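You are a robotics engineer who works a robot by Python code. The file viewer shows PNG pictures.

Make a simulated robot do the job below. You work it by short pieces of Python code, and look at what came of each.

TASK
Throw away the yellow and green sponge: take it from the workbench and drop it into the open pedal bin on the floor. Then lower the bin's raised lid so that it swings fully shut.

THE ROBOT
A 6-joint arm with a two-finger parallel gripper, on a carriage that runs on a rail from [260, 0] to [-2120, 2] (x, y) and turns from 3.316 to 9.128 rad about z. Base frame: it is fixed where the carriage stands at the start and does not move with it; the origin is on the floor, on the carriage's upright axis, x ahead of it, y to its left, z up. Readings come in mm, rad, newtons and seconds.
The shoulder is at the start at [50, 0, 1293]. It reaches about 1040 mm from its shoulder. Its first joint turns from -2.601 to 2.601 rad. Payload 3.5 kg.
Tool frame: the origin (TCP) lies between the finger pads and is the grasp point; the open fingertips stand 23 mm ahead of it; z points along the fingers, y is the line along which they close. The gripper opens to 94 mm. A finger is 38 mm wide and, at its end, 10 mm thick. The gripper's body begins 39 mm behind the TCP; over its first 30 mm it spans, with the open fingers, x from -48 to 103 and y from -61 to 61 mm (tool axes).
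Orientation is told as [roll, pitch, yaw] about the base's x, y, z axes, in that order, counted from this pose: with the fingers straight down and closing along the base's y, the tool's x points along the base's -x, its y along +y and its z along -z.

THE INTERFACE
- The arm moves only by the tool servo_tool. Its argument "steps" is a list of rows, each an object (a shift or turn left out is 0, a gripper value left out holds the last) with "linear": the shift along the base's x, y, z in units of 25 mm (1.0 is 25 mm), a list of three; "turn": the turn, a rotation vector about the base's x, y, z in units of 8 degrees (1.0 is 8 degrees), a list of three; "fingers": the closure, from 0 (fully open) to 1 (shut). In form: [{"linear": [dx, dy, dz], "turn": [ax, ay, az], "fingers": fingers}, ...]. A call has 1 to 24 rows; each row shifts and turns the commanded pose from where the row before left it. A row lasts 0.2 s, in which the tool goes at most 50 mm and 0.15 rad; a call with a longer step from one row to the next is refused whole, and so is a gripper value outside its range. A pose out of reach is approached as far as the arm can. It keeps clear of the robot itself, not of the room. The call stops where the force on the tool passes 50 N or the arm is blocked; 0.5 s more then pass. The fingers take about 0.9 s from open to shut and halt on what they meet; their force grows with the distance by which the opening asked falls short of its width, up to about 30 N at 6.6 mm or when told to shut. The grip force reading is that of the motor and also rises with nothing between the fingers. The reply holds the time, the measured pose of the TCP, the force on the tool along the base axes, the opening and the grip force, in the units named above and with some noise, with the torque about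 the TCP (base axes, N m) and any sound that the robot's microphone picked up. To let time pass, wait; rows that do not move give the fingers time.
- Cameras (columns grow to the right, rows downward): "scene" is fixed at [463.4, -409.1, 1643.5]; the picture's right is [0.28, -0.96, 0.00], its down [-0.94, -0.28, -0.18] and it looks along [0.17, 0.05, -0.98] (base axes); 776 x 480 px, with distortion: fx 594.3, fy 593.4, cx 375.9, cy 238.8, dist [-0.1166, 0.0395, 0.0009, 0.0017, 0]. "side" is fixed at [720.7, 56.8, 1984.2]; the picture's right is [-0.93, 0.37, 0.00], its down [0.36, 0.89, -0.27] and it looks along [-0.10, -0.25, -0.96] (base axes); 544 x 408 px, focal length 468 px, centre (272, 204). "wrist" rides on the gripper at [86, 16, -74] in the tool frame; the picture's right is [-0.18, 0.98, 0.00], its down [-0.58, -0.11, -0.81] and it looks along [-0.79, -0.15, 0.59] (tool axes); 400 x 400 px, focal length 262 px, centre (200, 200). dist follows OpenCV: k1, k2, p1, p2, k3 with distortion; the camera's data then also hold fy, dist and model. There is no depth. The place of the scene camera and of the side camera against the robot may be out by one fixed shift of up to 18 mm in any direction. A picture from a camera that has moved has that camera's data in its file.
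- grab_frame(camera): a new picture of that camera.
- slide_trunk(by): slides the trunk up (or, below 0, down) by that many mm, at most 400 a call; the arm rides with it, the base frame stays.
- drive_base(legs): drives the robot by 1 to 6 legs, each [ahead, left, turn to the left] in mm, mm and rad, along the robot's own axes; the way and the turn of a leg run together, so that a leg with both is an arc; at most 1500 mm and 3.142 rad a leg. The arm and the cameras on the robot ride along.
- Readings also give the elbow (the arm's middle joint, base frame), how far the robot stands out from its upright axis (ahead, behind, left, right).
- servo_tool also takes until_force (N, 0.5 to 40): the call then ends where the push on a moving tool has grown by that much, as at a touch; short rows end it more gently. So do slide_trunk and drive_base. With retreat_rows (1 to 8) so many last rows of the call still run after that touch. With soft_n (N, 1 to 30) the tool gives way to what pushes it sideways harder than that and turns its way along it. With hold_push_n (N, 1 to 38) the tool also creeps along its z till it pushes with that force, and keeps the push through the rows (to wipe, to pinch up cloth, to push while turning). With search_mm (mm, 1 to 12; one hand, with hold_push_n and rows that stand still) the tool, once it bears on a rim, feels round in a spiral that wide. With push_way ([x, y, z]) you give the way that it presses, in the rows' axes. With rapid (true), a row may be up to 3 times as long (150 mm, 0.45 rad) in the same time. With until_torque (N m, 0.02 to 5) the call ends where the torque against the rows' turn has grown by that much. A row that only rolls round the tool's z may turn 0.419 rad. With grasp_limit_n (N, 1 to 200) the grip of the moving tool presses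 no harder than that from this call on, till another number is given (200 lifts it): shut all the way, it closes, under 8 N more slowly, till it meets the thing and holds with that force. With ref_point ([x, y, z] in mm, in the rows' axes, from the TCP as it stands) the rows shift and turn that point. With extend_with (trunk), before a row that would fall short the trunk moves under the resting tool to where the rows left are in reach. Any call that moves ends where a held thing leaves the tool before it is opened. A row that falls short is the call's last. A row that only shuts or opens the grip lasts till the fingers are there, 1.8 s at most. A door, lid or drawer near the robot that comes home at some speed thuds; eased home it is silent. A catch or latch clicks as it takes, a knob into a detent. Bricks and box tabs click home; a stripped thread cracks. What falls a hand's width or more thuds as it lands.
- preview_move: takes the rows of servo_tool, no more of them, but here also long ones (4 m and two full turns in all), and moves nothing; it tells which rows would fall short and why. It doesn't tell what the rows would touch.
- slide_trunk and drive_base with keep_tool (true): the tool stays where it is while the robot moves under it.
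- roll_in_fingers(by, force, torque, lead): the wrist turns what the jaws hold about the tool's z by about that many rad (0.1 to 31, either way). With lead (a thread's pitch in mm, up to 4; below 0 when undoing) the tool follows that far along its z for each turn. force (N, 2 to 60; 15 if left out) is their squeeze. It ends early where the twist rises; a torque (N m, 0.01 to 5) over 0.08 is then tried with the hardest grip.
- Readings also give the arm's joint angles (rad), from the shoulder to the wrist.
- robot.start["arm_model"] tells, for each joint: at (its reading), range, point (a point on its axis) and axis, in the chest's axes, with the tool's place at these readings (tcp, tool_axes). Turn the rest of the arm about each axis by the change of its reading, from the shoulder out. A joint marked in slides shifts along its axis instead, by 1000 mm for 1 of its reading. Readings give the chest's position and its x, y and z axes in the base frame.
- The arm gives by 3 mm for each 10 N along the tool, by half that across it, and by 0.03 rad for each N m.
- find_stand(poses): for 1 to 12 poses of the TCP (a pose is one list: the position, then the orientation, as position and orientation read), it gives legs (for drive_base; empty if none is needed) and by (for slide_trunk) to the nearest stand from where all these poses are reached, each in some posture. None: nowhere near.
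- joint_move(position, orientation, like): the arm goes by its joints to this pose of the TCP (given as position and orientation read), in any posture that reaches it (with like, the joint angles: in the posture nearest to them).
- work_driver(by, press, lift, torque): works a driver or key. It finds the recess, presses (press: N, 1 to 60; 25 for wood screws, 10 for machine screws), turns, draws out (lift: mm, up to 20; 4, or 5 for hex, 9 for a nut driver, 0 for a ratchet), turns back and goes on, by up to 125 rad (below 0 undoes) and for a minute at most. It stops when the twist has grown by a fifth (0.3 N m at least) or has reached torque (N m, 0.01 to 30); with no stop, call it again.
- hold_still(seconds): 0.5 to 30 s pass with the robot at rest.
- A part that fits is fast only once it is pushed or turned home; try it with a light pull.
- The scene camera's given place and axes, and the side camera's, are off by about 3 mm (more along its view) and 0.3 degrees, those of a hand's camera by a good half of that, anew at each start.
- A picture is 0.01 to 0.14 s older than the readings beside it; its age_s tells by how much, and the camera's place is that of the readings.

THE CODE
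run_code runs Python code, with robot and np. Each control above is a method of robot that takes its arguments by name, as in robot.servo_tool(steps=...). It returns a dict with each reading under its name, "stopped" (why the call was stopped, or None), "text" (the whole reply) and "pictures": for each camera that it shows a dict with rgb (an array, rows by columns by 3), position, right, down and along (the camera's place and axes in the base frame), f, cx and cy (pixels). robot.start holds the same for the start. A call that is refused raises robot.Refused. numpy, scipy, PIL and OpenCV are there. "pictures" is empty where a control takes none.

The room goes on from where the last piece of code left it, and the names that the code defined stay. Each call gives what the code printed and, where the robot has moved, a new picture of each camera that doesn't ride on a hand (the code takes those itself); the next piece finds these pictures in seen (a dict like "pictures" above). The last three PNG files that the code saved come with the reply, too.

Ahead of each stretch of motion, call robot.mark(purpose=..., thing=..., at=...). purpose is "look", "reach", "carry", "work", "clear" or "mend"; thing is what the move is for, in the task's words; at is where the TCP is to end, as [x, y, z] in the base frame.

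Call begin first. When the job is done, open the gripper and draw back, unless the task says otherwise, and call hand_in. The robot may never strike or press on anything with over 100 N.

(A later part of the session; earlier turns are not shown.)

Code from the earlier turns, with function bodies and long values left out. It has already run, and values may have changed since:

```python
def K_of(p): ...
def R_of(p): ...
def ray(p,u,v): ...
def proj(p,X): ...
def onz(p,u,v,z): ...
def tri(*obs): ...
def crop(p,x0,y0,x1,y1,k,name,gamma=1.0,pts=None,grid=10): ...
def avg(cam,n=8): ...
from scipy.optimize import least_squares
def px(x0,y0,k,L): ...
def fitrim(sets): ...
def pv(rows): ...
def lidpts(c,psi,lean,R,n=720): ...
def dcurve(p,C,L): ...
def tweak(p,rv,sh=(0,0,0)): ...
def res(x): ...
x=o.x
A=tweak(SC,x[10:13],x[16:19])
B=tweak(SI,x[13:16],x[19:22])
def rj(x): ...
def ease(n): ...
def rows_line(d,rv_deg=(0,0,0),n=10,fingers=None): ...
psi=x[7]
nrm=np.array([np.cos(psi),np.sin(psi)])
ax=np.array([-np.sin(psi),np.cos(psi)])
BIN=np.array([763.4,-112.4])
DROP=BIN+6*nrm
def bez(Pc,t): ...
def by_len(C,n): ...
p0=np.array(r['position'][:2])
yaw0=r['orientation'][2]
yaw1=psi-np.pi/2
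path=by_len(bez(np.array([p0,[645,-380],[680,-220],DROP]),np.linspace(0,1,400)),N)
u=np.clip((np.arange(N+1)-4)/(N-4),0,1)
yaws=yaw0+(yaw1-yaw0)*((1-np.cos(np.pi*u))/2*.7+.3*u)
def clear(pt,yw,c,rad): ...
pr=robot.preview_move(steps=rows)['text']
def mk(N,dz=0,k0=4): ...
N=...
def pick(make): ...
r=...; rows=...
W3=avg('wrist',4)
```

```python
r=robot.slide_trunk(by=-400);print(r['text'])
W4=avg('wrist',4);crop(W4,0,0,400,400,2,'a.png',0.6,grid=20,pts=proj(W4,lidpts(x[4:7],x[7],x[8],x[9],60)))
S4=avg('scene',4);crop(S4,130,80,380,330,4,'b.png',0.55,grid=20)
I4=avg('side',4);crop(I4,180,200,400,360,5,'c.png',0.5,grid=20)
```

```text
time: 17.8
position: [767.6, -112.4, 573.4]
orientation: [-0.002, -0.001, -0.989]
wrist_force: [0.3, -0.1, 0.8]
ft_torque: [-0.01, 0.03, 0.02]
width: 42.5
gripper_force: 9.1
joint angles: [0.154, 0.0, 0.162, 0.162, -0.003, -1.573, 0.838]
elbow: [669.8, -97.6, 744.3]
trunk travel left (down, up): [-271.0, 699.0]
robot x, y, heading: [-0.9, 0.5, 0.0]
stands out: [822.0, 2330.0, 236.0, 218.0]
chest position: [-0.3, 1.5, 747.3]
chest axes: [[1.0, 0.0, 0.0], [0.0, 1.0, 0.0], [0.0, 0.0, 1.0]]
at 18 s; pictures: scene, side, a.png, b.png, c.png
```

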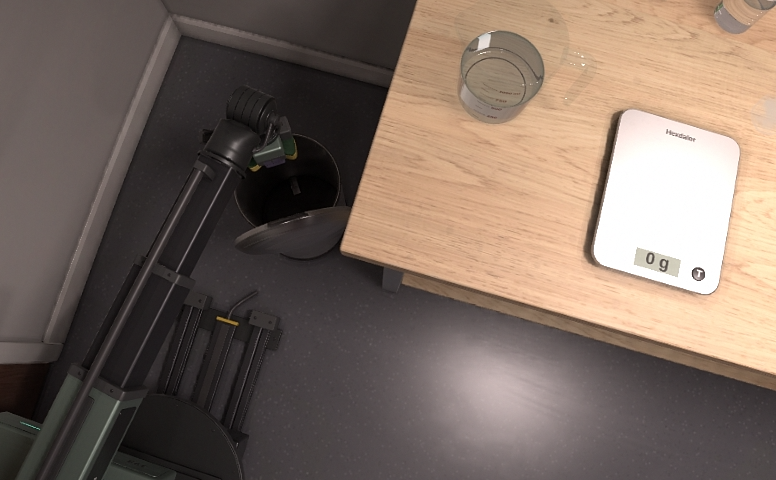

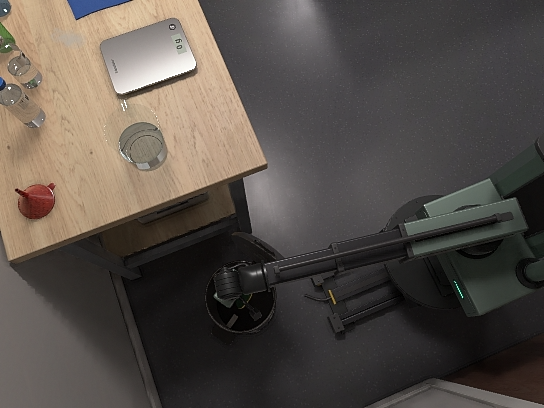

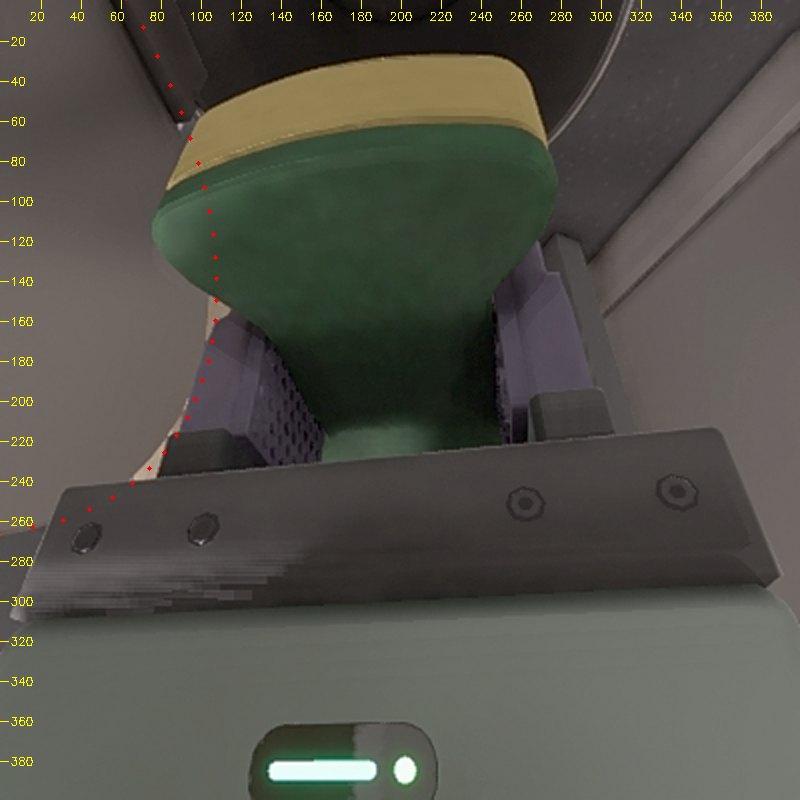

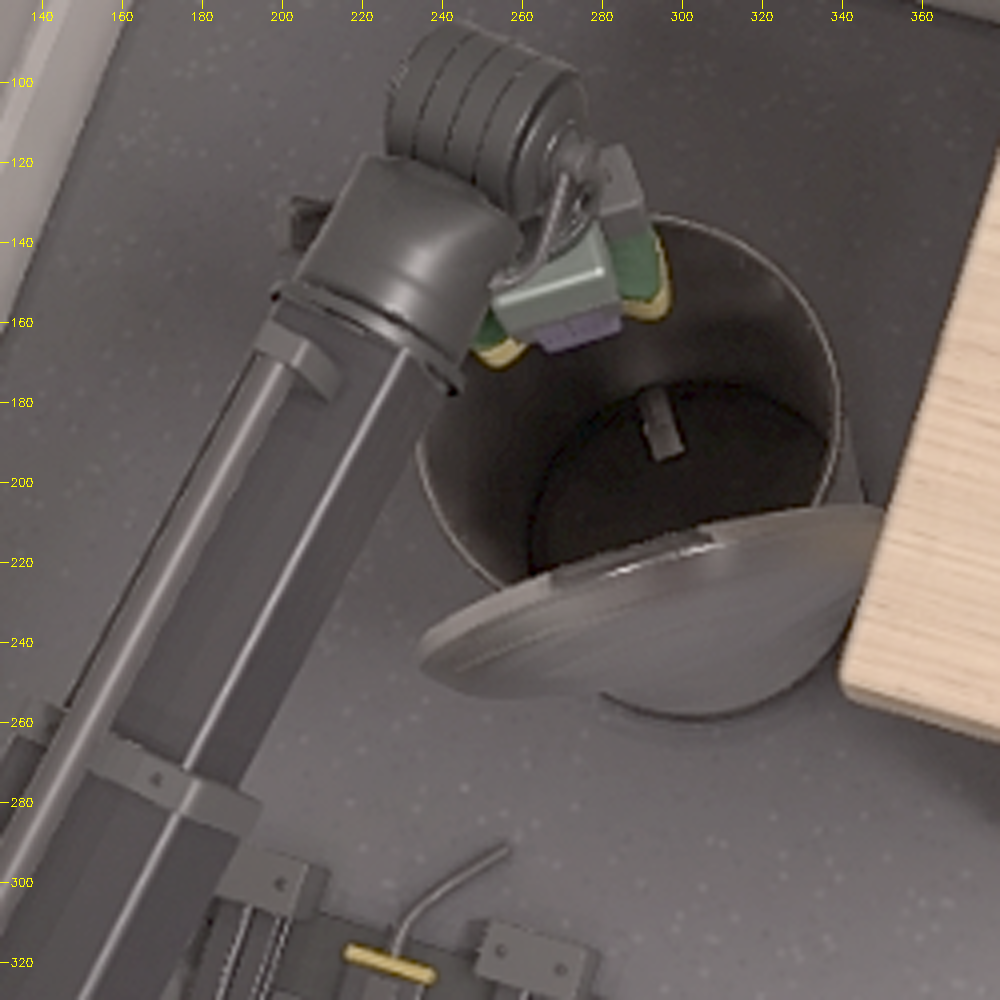

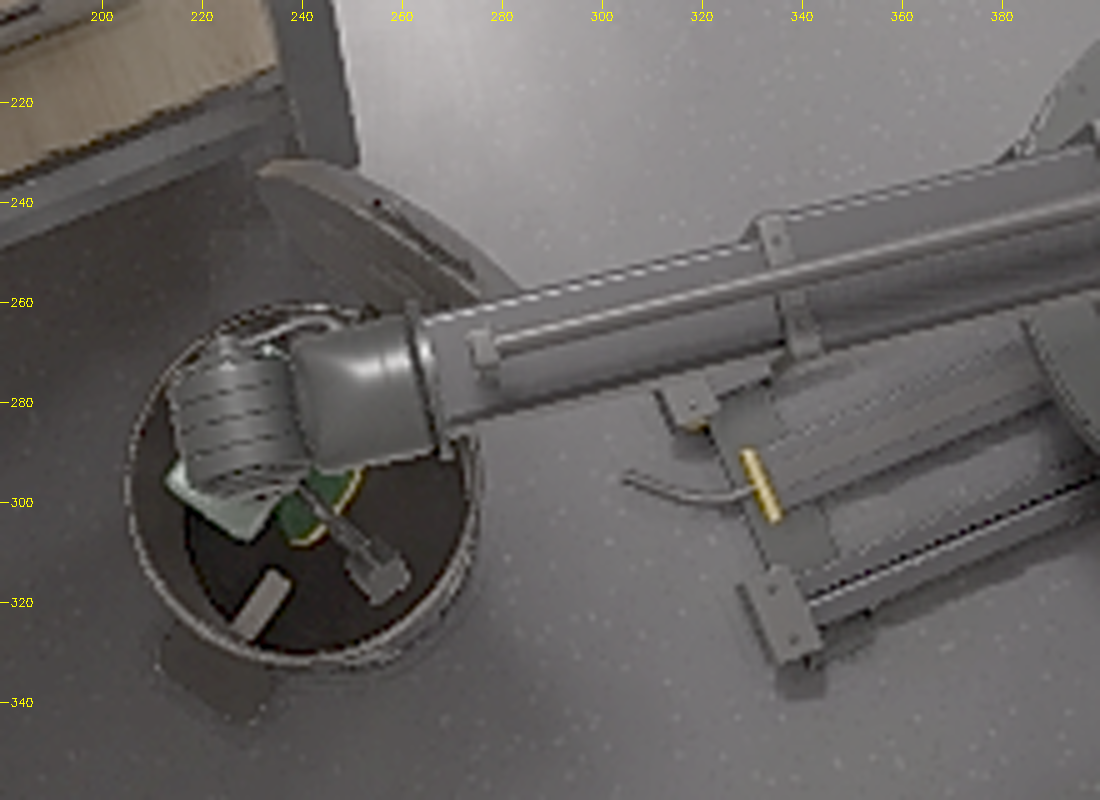

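```python
r=robot.slide_trunk(by=-90);print(r['text'])
if r['stopped'] is None:
    robot.mark(purpose='clear',thing='yellow and green sponge',at=[768,-112,484])
    r=robot.servo_tool(steps=[{"fingers":0.0}]);print(r['text'])
W5=avg('wrist',4);crop(W5,0,0,400,400,2,'a.png',0.6,grid=20,pts=proj(W5,lidpts(x[4:7],x[7],x[8],x[9],60)))
S5=avg('scene',4);crop(S5,180,100,380,300,5,'b.png',0.55,grid=20)
I5=avg('side',4);crop(I5,180,200,340,360,6,'c.png',0.5,grid=20)
```

```text
time: 19.4
position: [767.5, -111.6, 483.5]
orientation: [-0.002, -0.001, -0.989]
wrist_force: [-0.3, 0.4, -0.4]
ft_torque: [0.02, -0.02, 0.01]
width: 42.5
gripper_force: 9.2
joint angles: [0.154, 0.0, 0.162, 0.162, -0.003, -1.573, 0.838]
elbow: [669.1, -96.6, 654.4]
trunk travel left (down, up): [-181.0, 789.0]
robot x, y, heading: [-0.9, 0.5, 0.0]
stands out: [822.0, 2330.0, 236.0, 218.0]
chest position: [-0.3, 0.1, 656.5]
chest axes: [[1.0, 0.0, 0.0], [0.0, 1.0, 0.0], [0.0, 0.0, 1.0]]
time: 20.5
position: [767.5, -111.6, 483.6]
orientation: [-0.002, -0.001, -0.989]
wrist_force: [-0.1, 0.4, 0.3]
mean force: [0.13, -0.14, 0.01]
ft_torque: [0.0, -0.01, 0.0]
width: 93.8
gripper_force: 0.0
joint angles: [0.154, 0.0, 0.162, 0.162, -0.003, -1.573, 0.838]
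elbow: [669.1, -96.6, 654.4]
joints allow a turn about the tool's z of: [2.094, -3.84]
trunk travel left (down, up): [-181.0, 789.0]
robot x, y, heading: [-0.9, 0.5, 0.0]
stands out: [829.0, 2330.0, 236.0, 218.0]
chest position: [-0.3, 0.1, 656.6]
chest axes: [[1.0, 0.0, 0.0], [0.0, 1.0, 0.0], [0.0, 0.0, 1.0]]
heard: thud
at 21 s; pictures: scene, side, a.png, b.png, c.png
```

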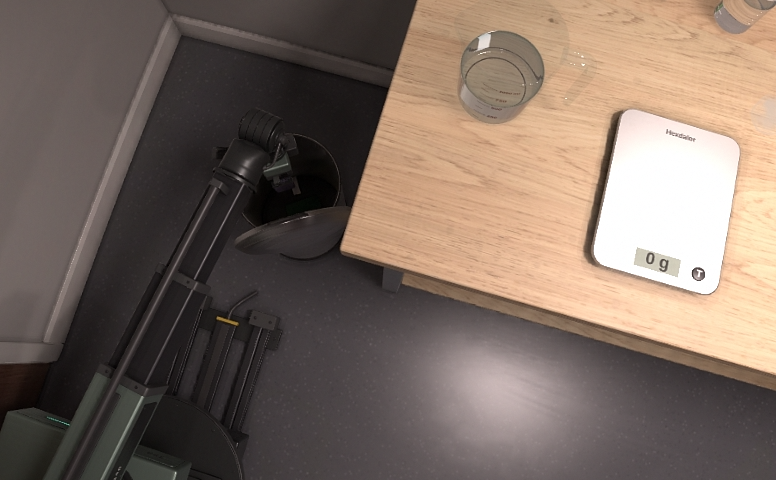

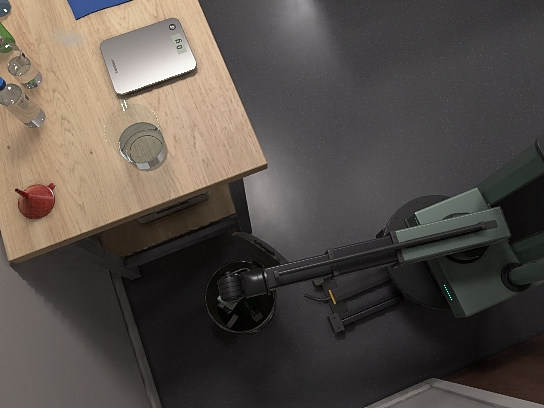

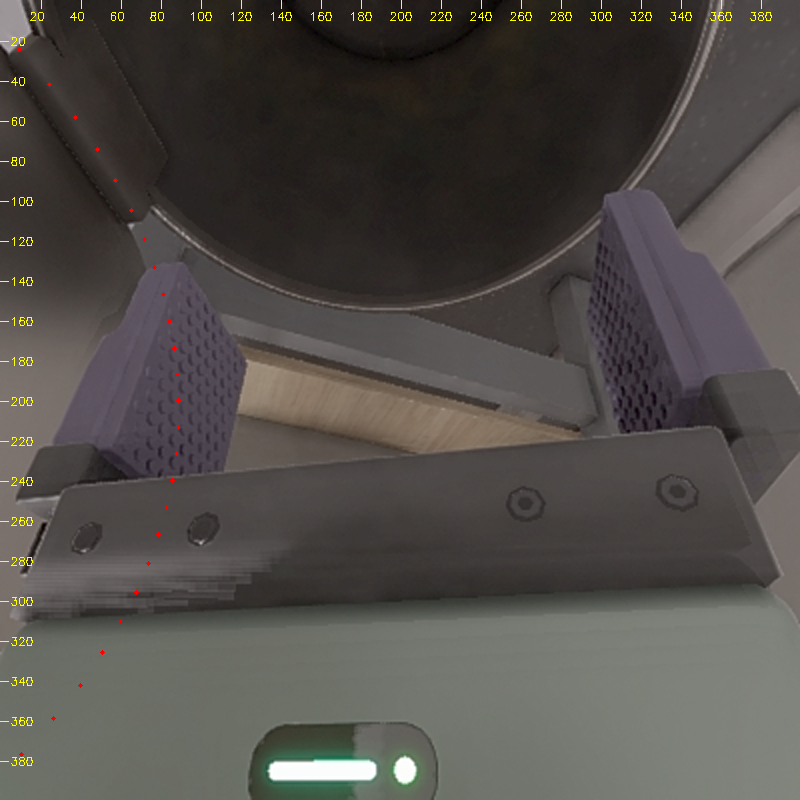

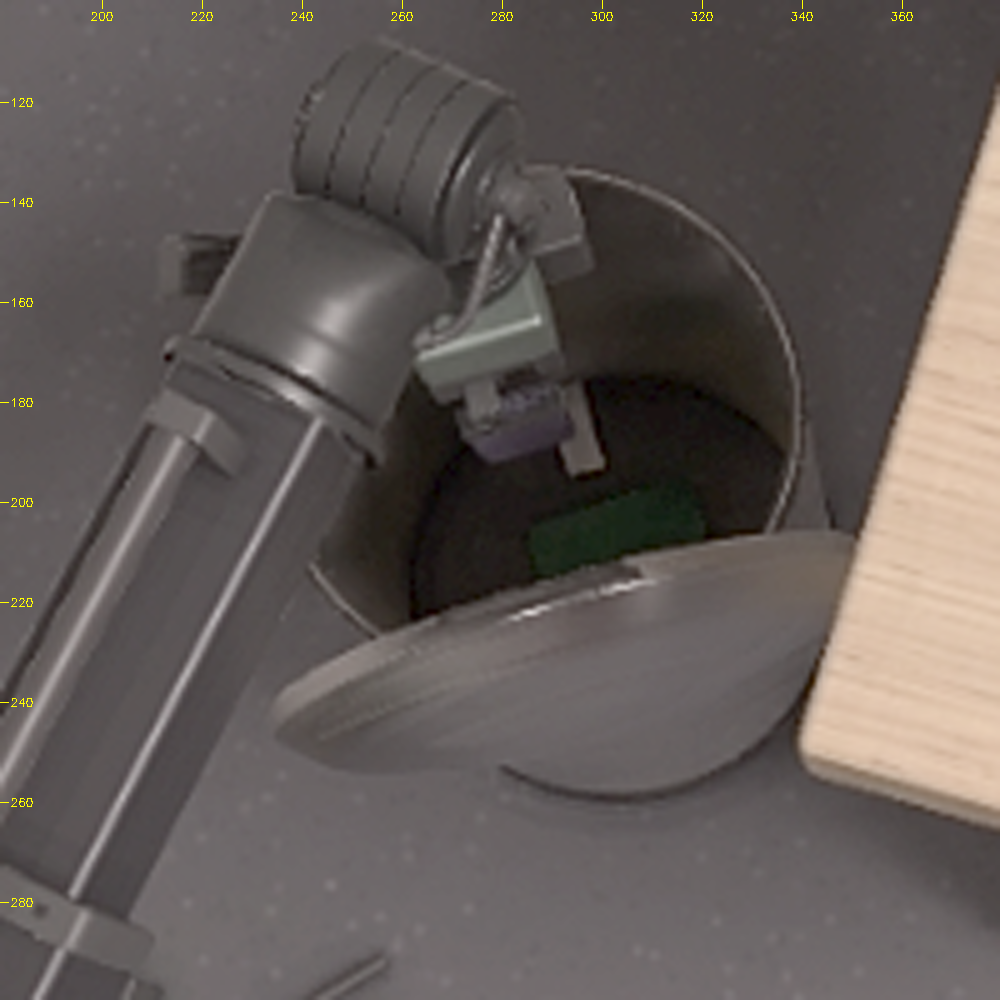

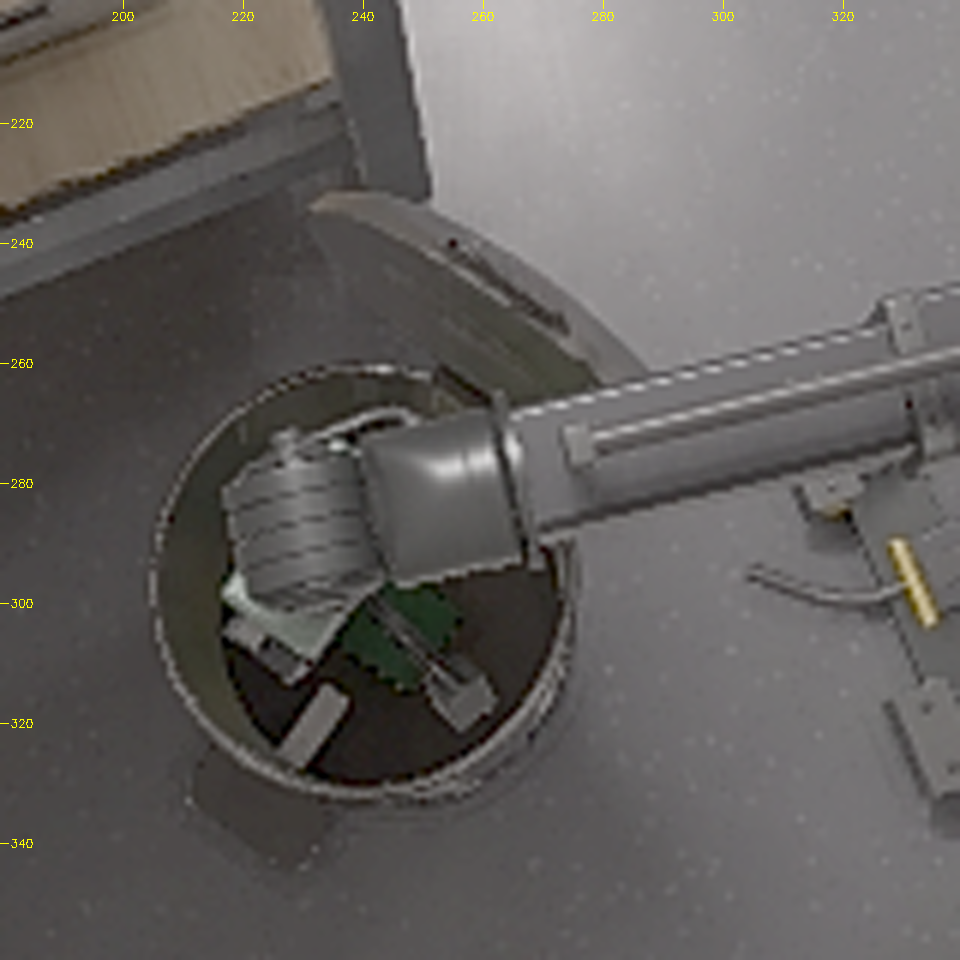

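```python
LTOP=x[4:6]+x[9]*np.sin(x[8])*nrm
FORK=LTOP-6*nrm
print(LTOP,FORK)
robot.mark(purpose='reach',thing="bin's raised lid",at=[float(FORK[0]),float(FORK[1]),572])
r=robot.slide_trunk(by=157);print(r['text'])
def line(dxy,n,dyaw=0):
    def make(dz):
        R=rows_line([dxy[0],dxy[1],0],[0,0,dyaw],n);R[0]['linear'][2]=dz/25;return R
    return make
if r['stopped'] is None:
    rows=pick(line(FORK-np.array([767.5,-111.6]),7))
    if rows: r=robot.servo_tool(steps=rows);print(r['text'])
W6=avg('wrist',4);crop(W6,0,0,400,400,2,'a.png',0.6,grid=20,pts=proj(W6,lidpts(x[4:7],x[7],x[8],x[9],60)))
S6=avg('scene',4);crop(S6,180,100,380,300,5,'b.png',0.55,grid=20)
```

```text
[ 644.059 -189.632] [ 639.018 -192.887]
time: 22.9
position: [766.5, -111.7, 643.1]
orientation: [-0.002, -0.001, -0.989]
wrist_force: [0.1, -0.7, 0.1]
ft_torque: [0.04, -0.03, 0.01]
width: 93.8
gripper_force: 0.0
joint angles: [0.154, 0.0, 0.162, 0.162, -0.003, -1.573, 0.838]
elbow: [667.2, -95.2, 814.7]
trunk travel left (down, up): [-338.0, 632.0]
robot x, y, heading: [-0.9, 0.5, 0.0]
stands out: [829.0, 2330.0, 236.0, 218.0]
chest position: [-0.2, 0.2, 813.7]
chest axes: [[1.0, 0.0, 0.0], [0.0, 1.0, 0.0], [0.0, 0.0, 1.0]]
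ok dz [-1, -0.5, 0, 0.5, 1, 1.5]
time: 24.8
position: [639.6, -192.9, 640.0]
orientation: [-0.002, 0.001, -0.989]
wrist_force: [1.0, -0.2, -0.2]
ft_torque: [0.03, -0.01, 0.0]
width: 93.8
gripper_force: 0.0
joint angles: [0.316, 0.0, 0.11, 0.11, -0.003, -1.573, 0.674]
elbow: [543.3, -161.8, 812.4]
joints allow a turn about the tool's z of: [2.269, -3.665]
trunk travel left (down, up): [-338.0, 632.0]
robot x, y, heading: [-0.9, 0.5, 0.0]
stands out: [701.0, 2330.0, 236.0, 244.0]
chest position: [-0.2, 0.2, 813.7]
chest axes: [[1.0, 0.0, 0.0], [0.0, 1.0, 0.0], [0.0, 0.0, 1.0]]
at 25 s; pictures: scene, side, a.png, b.png
```

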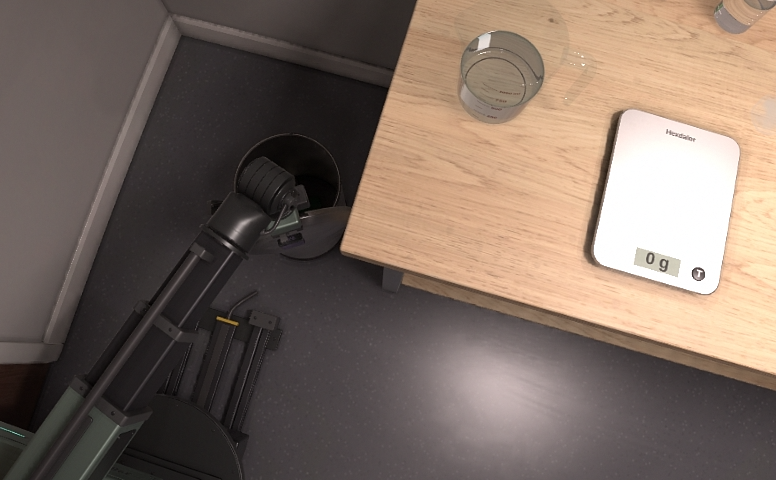

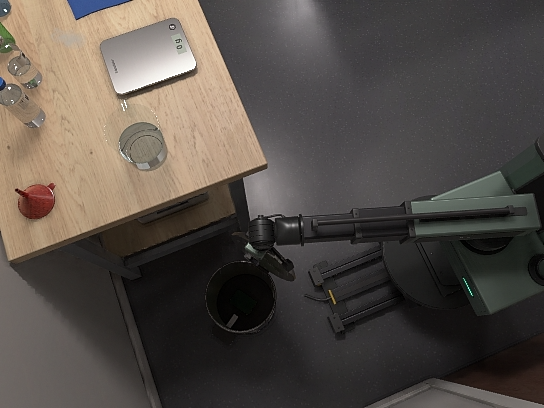

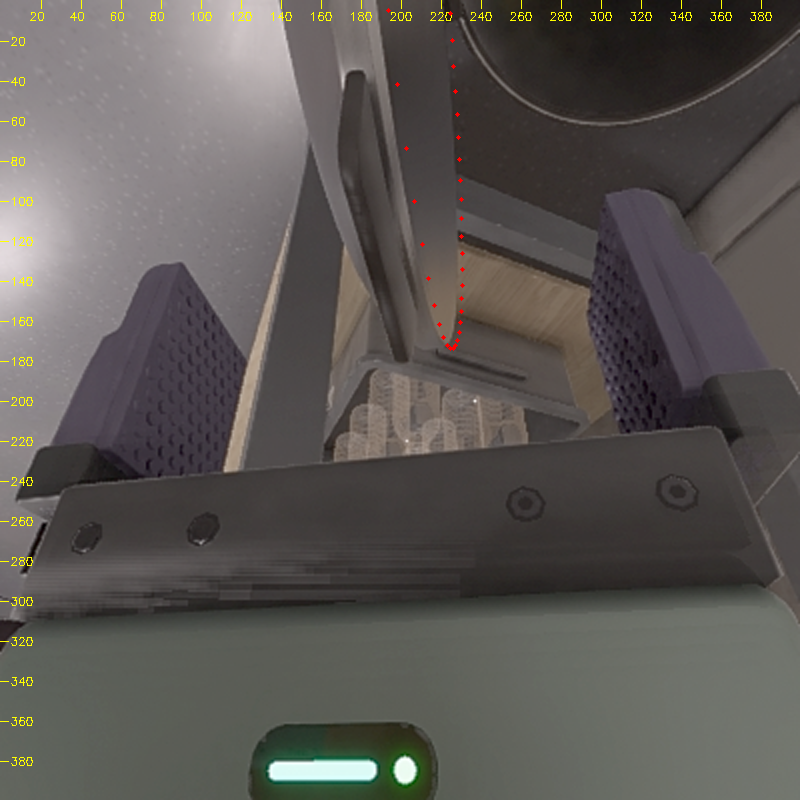

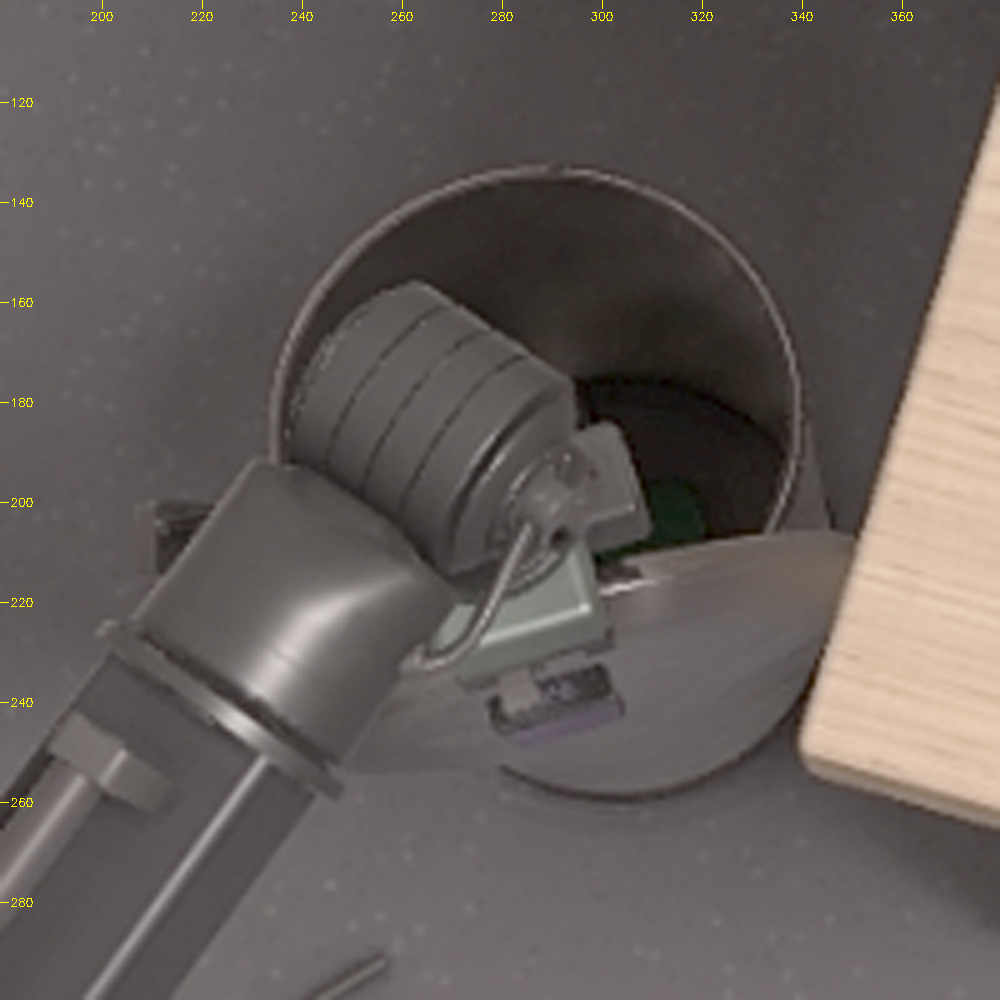

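```python
crop(W6,130,10,260,200,6,'a.png',0.6,grid=10)
print(tri((W6,177,36),(A,268,224)),tri((W6,177,36),(B,274.2,254)))
print(tri((W6,201,180),(A,306,213.5)),tri((W6,201,180),(B,255,240)))
for z in (596,604,612):
    a_,b_=onz(W6,177,36,z),onz(W6,201,180,z)
    print(z,a_,b_,'along hinge',(a_[:2]-LTOP)@ax,(b_[:2]-LTOP)@ax,'normal',(a_[:2]-LTOP)@nrm,(b_[:2]-LTOP)@nrm)
```

```text
(array([ 619. , -161.5,  590.6]), [3.6, 3.6]) (array([ 616.7, -164.4,  580.9]), [0.6, 0.6])
(array([ 655.9, -226.2,  608.8]), [1.4, 1.4]) (array([ 654.7, -220.8,  612.3]), [2.4, 2.4])
596 [ 615.032 -158.738  596.   ] [ 660.177 -239.904  596.   ] along hinge 41.69892327276277 -50.97672990304628 normal -7.629314344039085 -13.725595005945374
604 [ 614.417 -155.531  604.   ] [ 656.555 -231.291  604.   ] along hinge 44.726368241967144 -41.77605241588627 normal -6.406791201881799 -12.096991553253122
612 [ 613.802 -152.325  612.   ] [ 652.933 -222.678  612.   ] along hinge 47.75381321117157 -32.57537492872626 normal -5.18426805972461 -10.46838810056087
at 25 s; pictures: a.png
```

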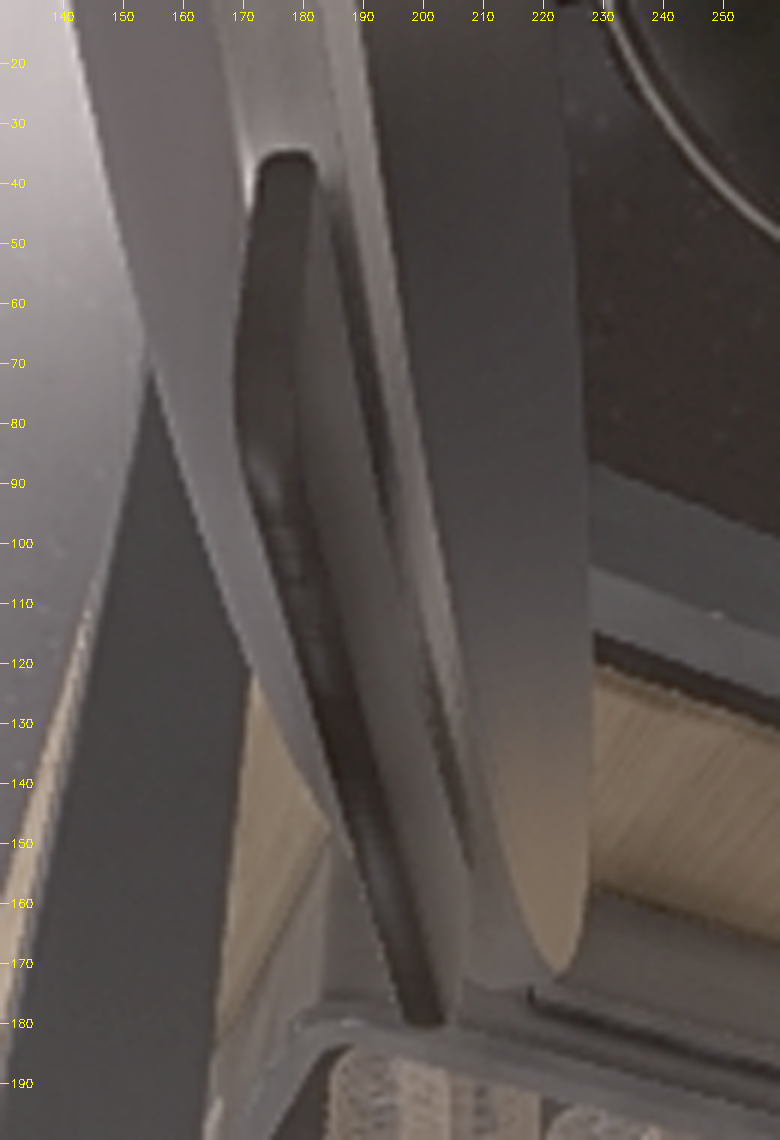

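```python
print(onz(W6,174,85,612),(onz(W6,174,85,612)[:2]-LTOP)@ax)
r=robot.slide_trunk(by=-53);print(r['text'])
if r['stopped'] is None:
    d=150*nrm
    rows=pick(line(d,15))
    end=np.array(r['position'][:2])+d
    robot.mark(purpose='work',thing="bin's raised lid",at=[float(end[0]),float(end[1]),587])
    if rows: r=robot.servo_tool(steps=rows,until_force=6);print(r['text'])
W7=avg('wrist',1);crop(W7,0,0,400,400,2,'a.png',0.6,grid=20)
S7=avg('scene',4);crop(S7,180,100,380,300,5,'b.png',0.55,grid=20)
I7=avg('side',4);crop(I7,180,200,340,360,6,'c.png',0.5,grid=20)
```

```text
[ 618.67  -170.681  612.   ] 29.692265203248155
time: 25.9
position: [639.1, -191.6, 586.8]
orientation: [-0.002, -0.001, -0.989]
wrist_force: [-0.1, 0.1, -0.4]
ft_torque: [-0.01, -0.01, 0.02]
width: 93.8
gripper_force: 0.0
joint angles: [0.316, 0.0, 0.11, 0.11, -0.003, -1.573, 0.675]
elbow: [544.3, -161.1, 758.5]
trunk travel left (down, up): [-285.0, 685.0]
robot x, y, heading: [-0.9, 0.5, 0.0]
stands out: [701.0, 2330.0, 236.0, 244.0]
chest position: [0.7, 0.2, 759.7]
chest axes: [[1.0, 0.0, 0.0], [0.0, 1.0, 0.0], [0.0, 0.0, 1.0]]
ok dz [-1.5, -1, -0.5, 0, 0.5, 1, 1.5]
time: 32.3
position: [765.7, -111.6, 587.8]
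orientation: [-0.004, -0.001, -0.989]
wrist_force: [0.2, -0.3, 0.2]
ft_torque: [-0.01, 0.02, -0.01]
width: 93.8
gripper_force: 0.0
joint angles: [0.155, 0.0, 0.162, 0.162, -0.003, -1.574, 0.836]
elbow: [665.7, -94.6, 760.2]
joints allow a turn about the tool's z of: [2.094, -3.84]
trunk travel left (down, up): [-285.0, 685.0]
robot x, y, heading: [-0.9, 0.5, 0.0]
stands out: [827.0, 2330.0, 236.0, 218.0]
chest position: [0.4, 1.6, 760.6]
chest axes: [[1.0, 0.0, 0.0], [0.0, 1.0, 0.0], [0.0, 0.0, 1.0]]
at 32 s; pictures: scene, side, a.png, b.png, c.png
```

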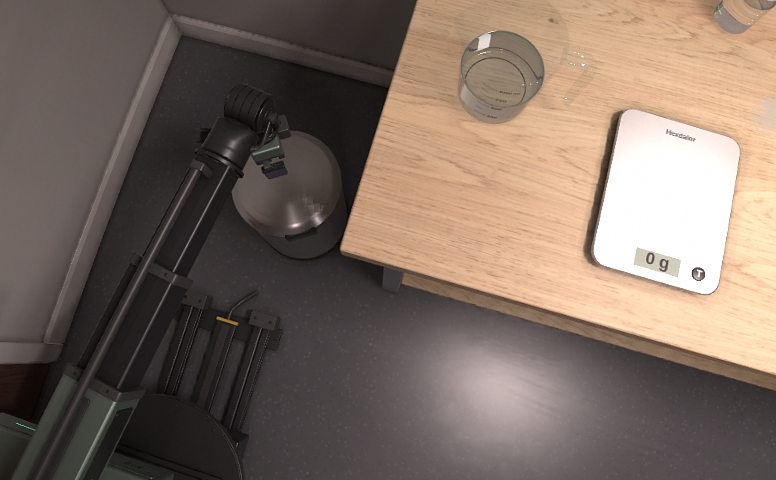

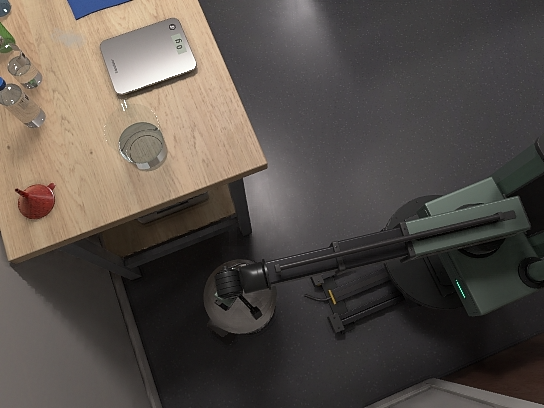

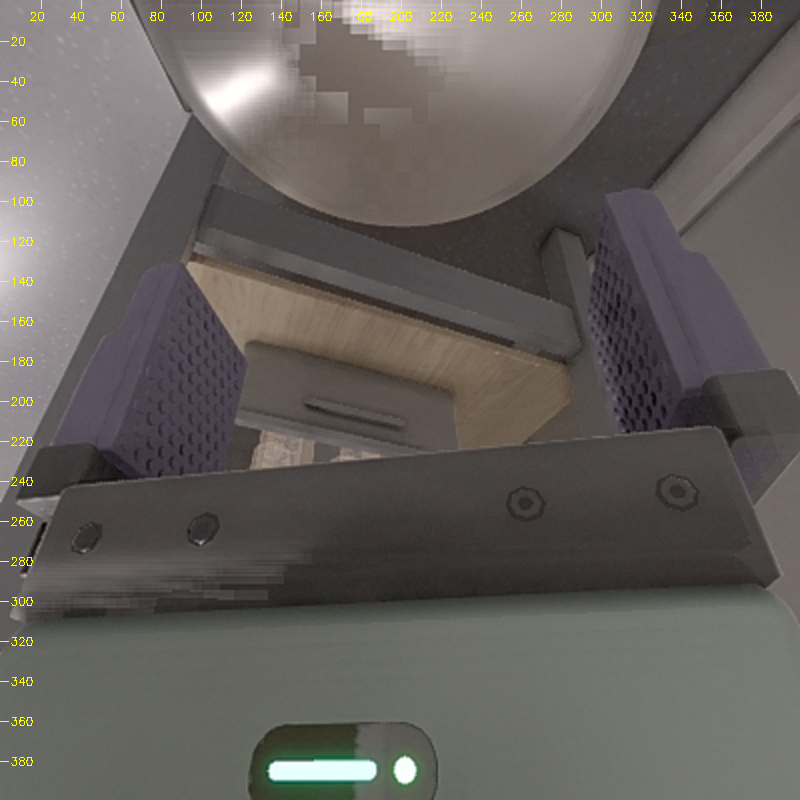

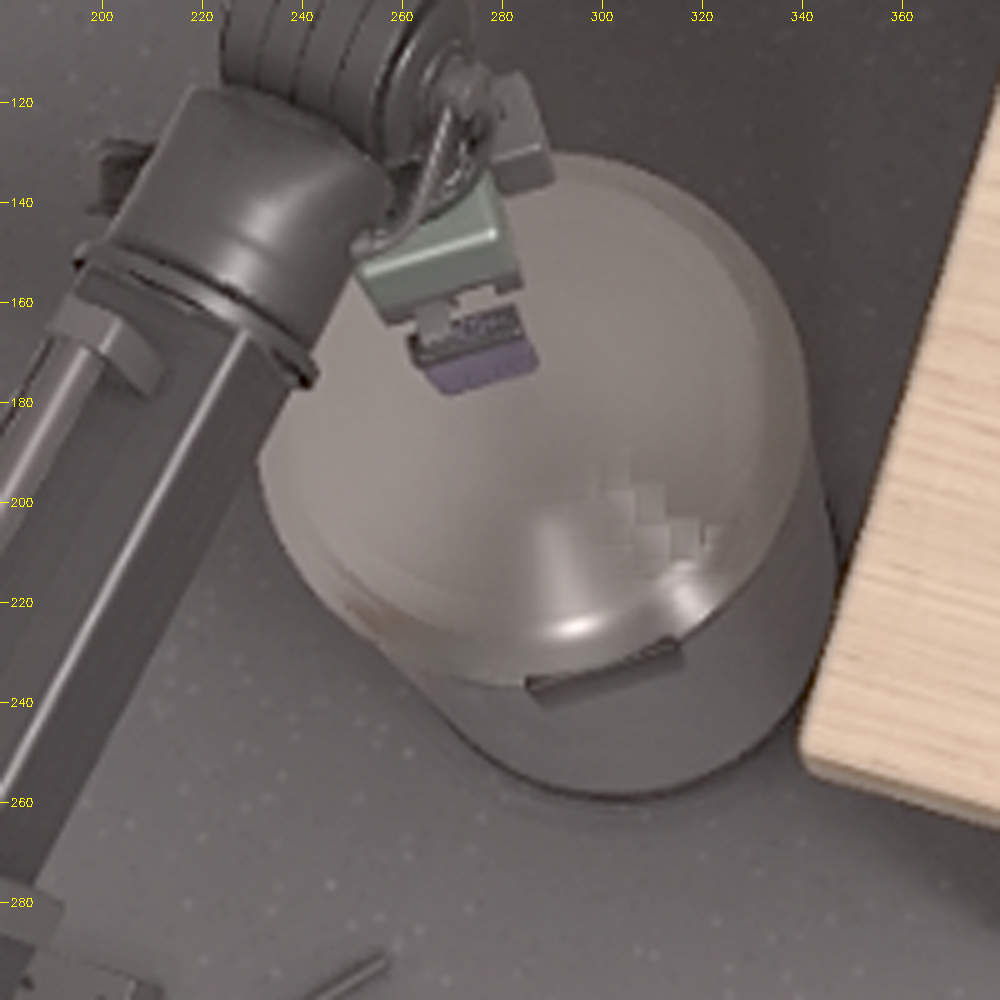

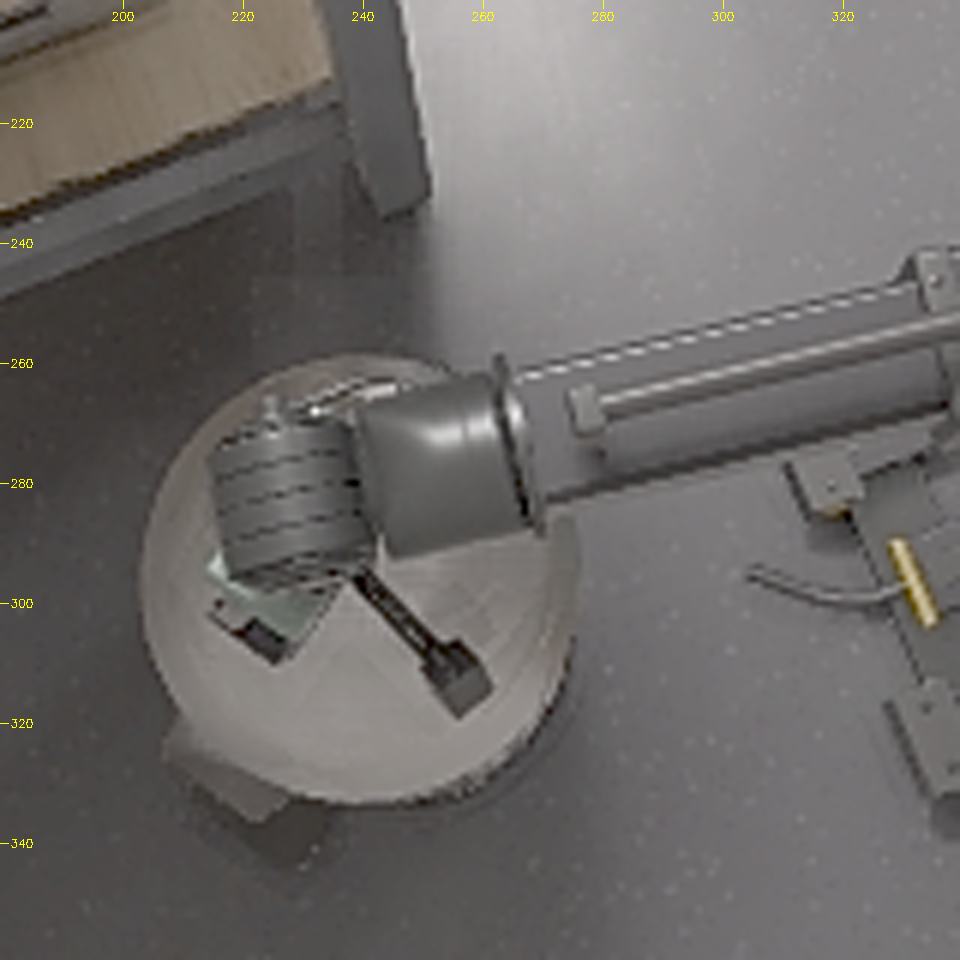

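```python
W8=avg('wrist',4);S8=avg('scene',4)
oS=px(180,100,5,[(560,152),(660,178),(740,240),(795,335),(809,410),(259,460),(290,560),(350,625)])
oI=px(180,200,6,[(345,354),(250,378),(170,470),(141,580),(165,680),(370,803),(480,772),(560,670)])
oW=px(0,0,2,[(160,0),(190,85),(245,163),(320,212),(395,226),(490,208),(580,145),(630,70),(652,0)])
def cl(q):
    return lidpts(q[:3],psi,np.pi/2-q[3],q[4],3000)
def rs(q): C=cl(q);return dcurve(A,C,oS)+dcurve(B,C,oI)+dcurve(W8,C,oW)
oo=least_squares(rs,[763,-112,350,0.02,124],x_scale=[5,5,5,.02,5]);print(oo.x,'tilt deg',np.degrees(oo.x[3]),oo.fun.round(1))
print('lip tip in side view at z=350:',(onz(B,214.5,331.5,350)[:2]-BIN)@nrm)
print('change since last wrist frame',np.abs(W8['rgb'].astype(int)-W7['rgb'])[:120].mean())
C=lidpts([763.4,-112.4,345],psi,np.pi/2,124.4,80)
crop(W8,0,0,400,200,3,'a.png',0.6,grid=20,pts=proj(W8,C))
crop(S8,180,100,380,300,5,'b.png',0.55,grid=20,pts=proj(A,C))
```

```text
[ 760.944 -117.284  358.09     0.119  123.721] tilt deg 6.839092567903013 [1.3 1.  1.1 0.8 0.3 1.2 2.1 1.1 0.2 0.8 0.2 0.5 1.1 2.8 3.2 1.1 5.9 0.9
 3.2 3.6 1.6 0.3 0.6 0.1 2.6]
lip tip in side view at z=350: 146.46006932716196
change since last wrist frame 9.168770833333333
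at 32 s; pictures: a.png, b.png
```

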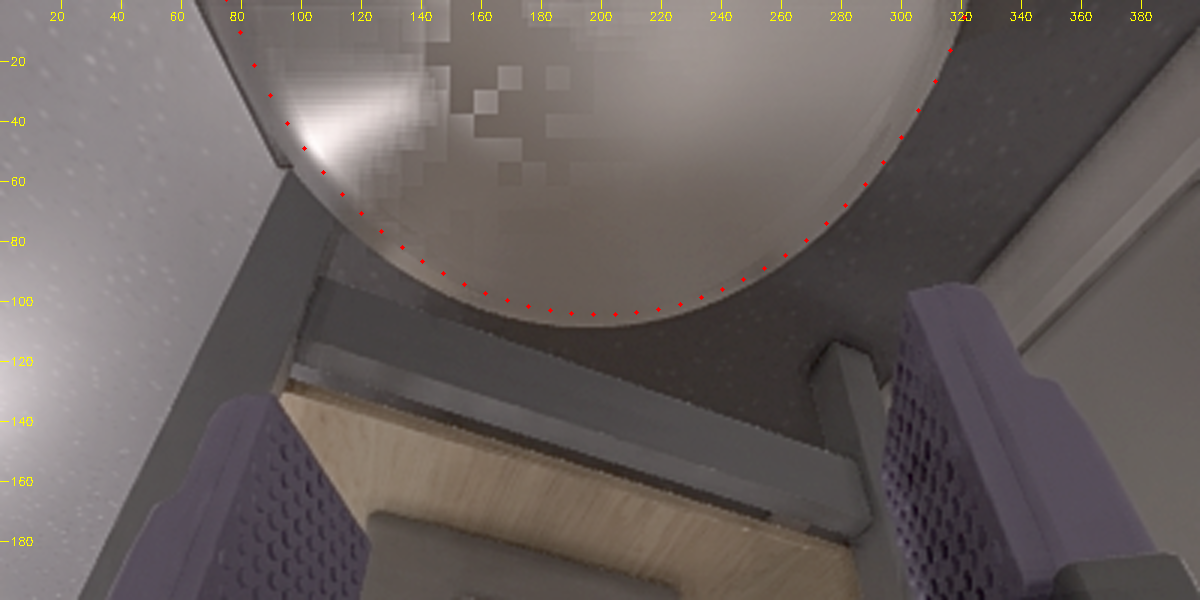

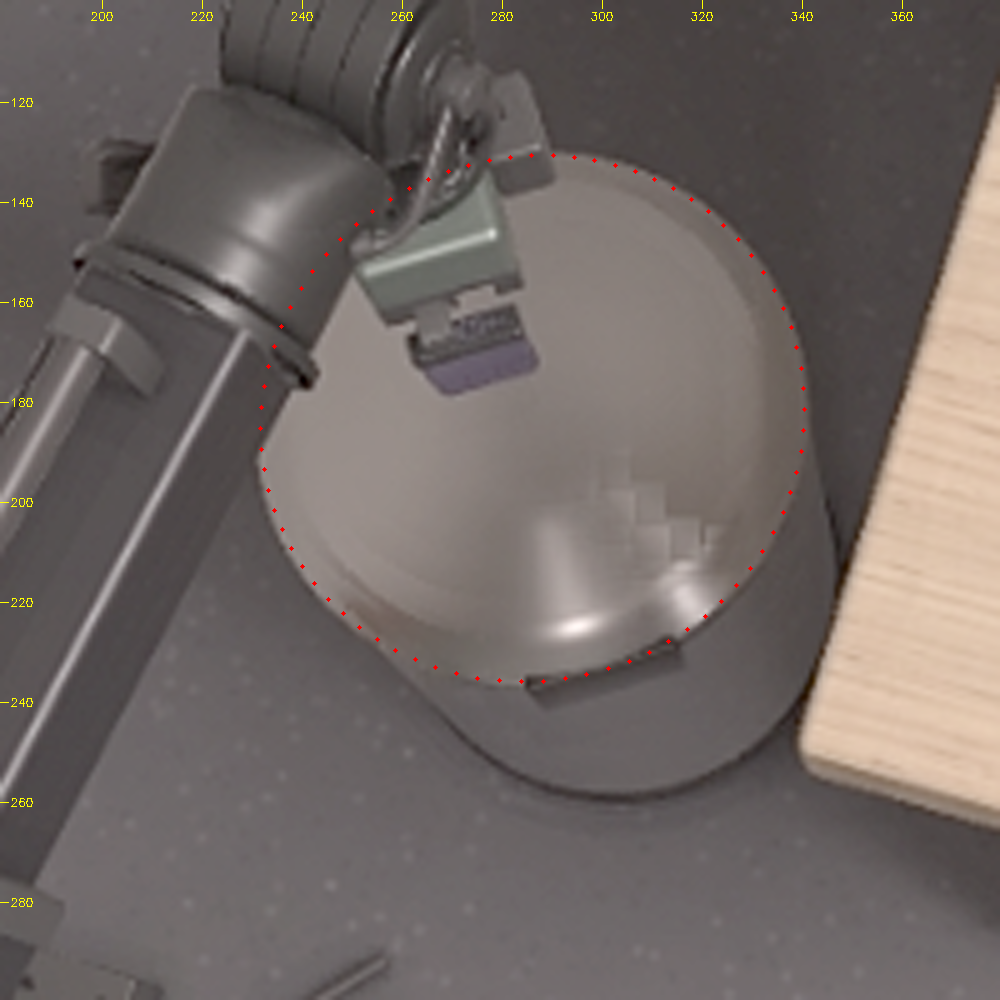

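```python
oW=px(0,0,3,[(205,0),(292,172),(380,260),(480,311),(595,327),(720,303),(830,232),(915,130),(965,15)])
oo=least_squares(rs,[763,-112,350,0.02,124],x_scale=[5,5,5,.02,5]);print(oo.x,'tilt deg',np.degrees(oo.x[3]),oo.fun.round(1))
robot.mark(purpose='clear',thing="bin's lid",at=[766,-112,787])
r=robot.slide_trunk(by=200);print(r['text'])
S9=avg('scene',6);I9=avg('side',6);W9=avg('wrist',4)
C=lidpts([763.4,-112.4,347],psi,np.pi/2,124.4,80)
crop(S9,200,100,380,280,5,'a.png',0.55,grid=20,pts=proj(A,C))
crop(I9,180,220,320,360,7,'b.png',0.5,grid=20,pts=proj(B,C))
crop(W9,0,0,400,200,3,'c.png',0.6,grid=20,pts=proj(W9,C))
```

```text
[ 763.186 -112.662  352.239   -0.06   126.239] tilt deg -3.4397252028506813 [0.2 0.1 0.9 0.6 0.2 0.5 0.3 0.1 0.1 1.1 0.1 0.2 0.  0.3 1.  0.2 0.7 0.5
 0.7 0.2 1.  0.3 0.7 0.9 1.2]
time: 35.1
position: [764.0, -113.6, 788.8]
orientation: [-0.002, -0.001, -0.989]
wrist_force: [0.0, -0.2, -0.3]
ft_torque: [0.0, 0.01, -0.01]
width: 93.8
gripper_force: 0.1
joint angles: [0.155, 0.0, 0.162, 0.162, -0.003, -1.573, 0.836]
elbow: [662.9, -97.0, 962.5]
trunk travel left (down, up): [-485.0, 485.0]
robot x, y, heading: [-0.9, 0.5, 0.0]
stands out: [827.0, 2330.0, 236.0, 219.0]
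chest position: [0.1, 1.0, 960.3]
chest axes: [[1.0, 0.0, 0.0], [0.0, 1.0, 0.0], [0.0, 0.0, 1.0]]
at 35 s; pictures: scene, side, a.png, b.png, c.png
```

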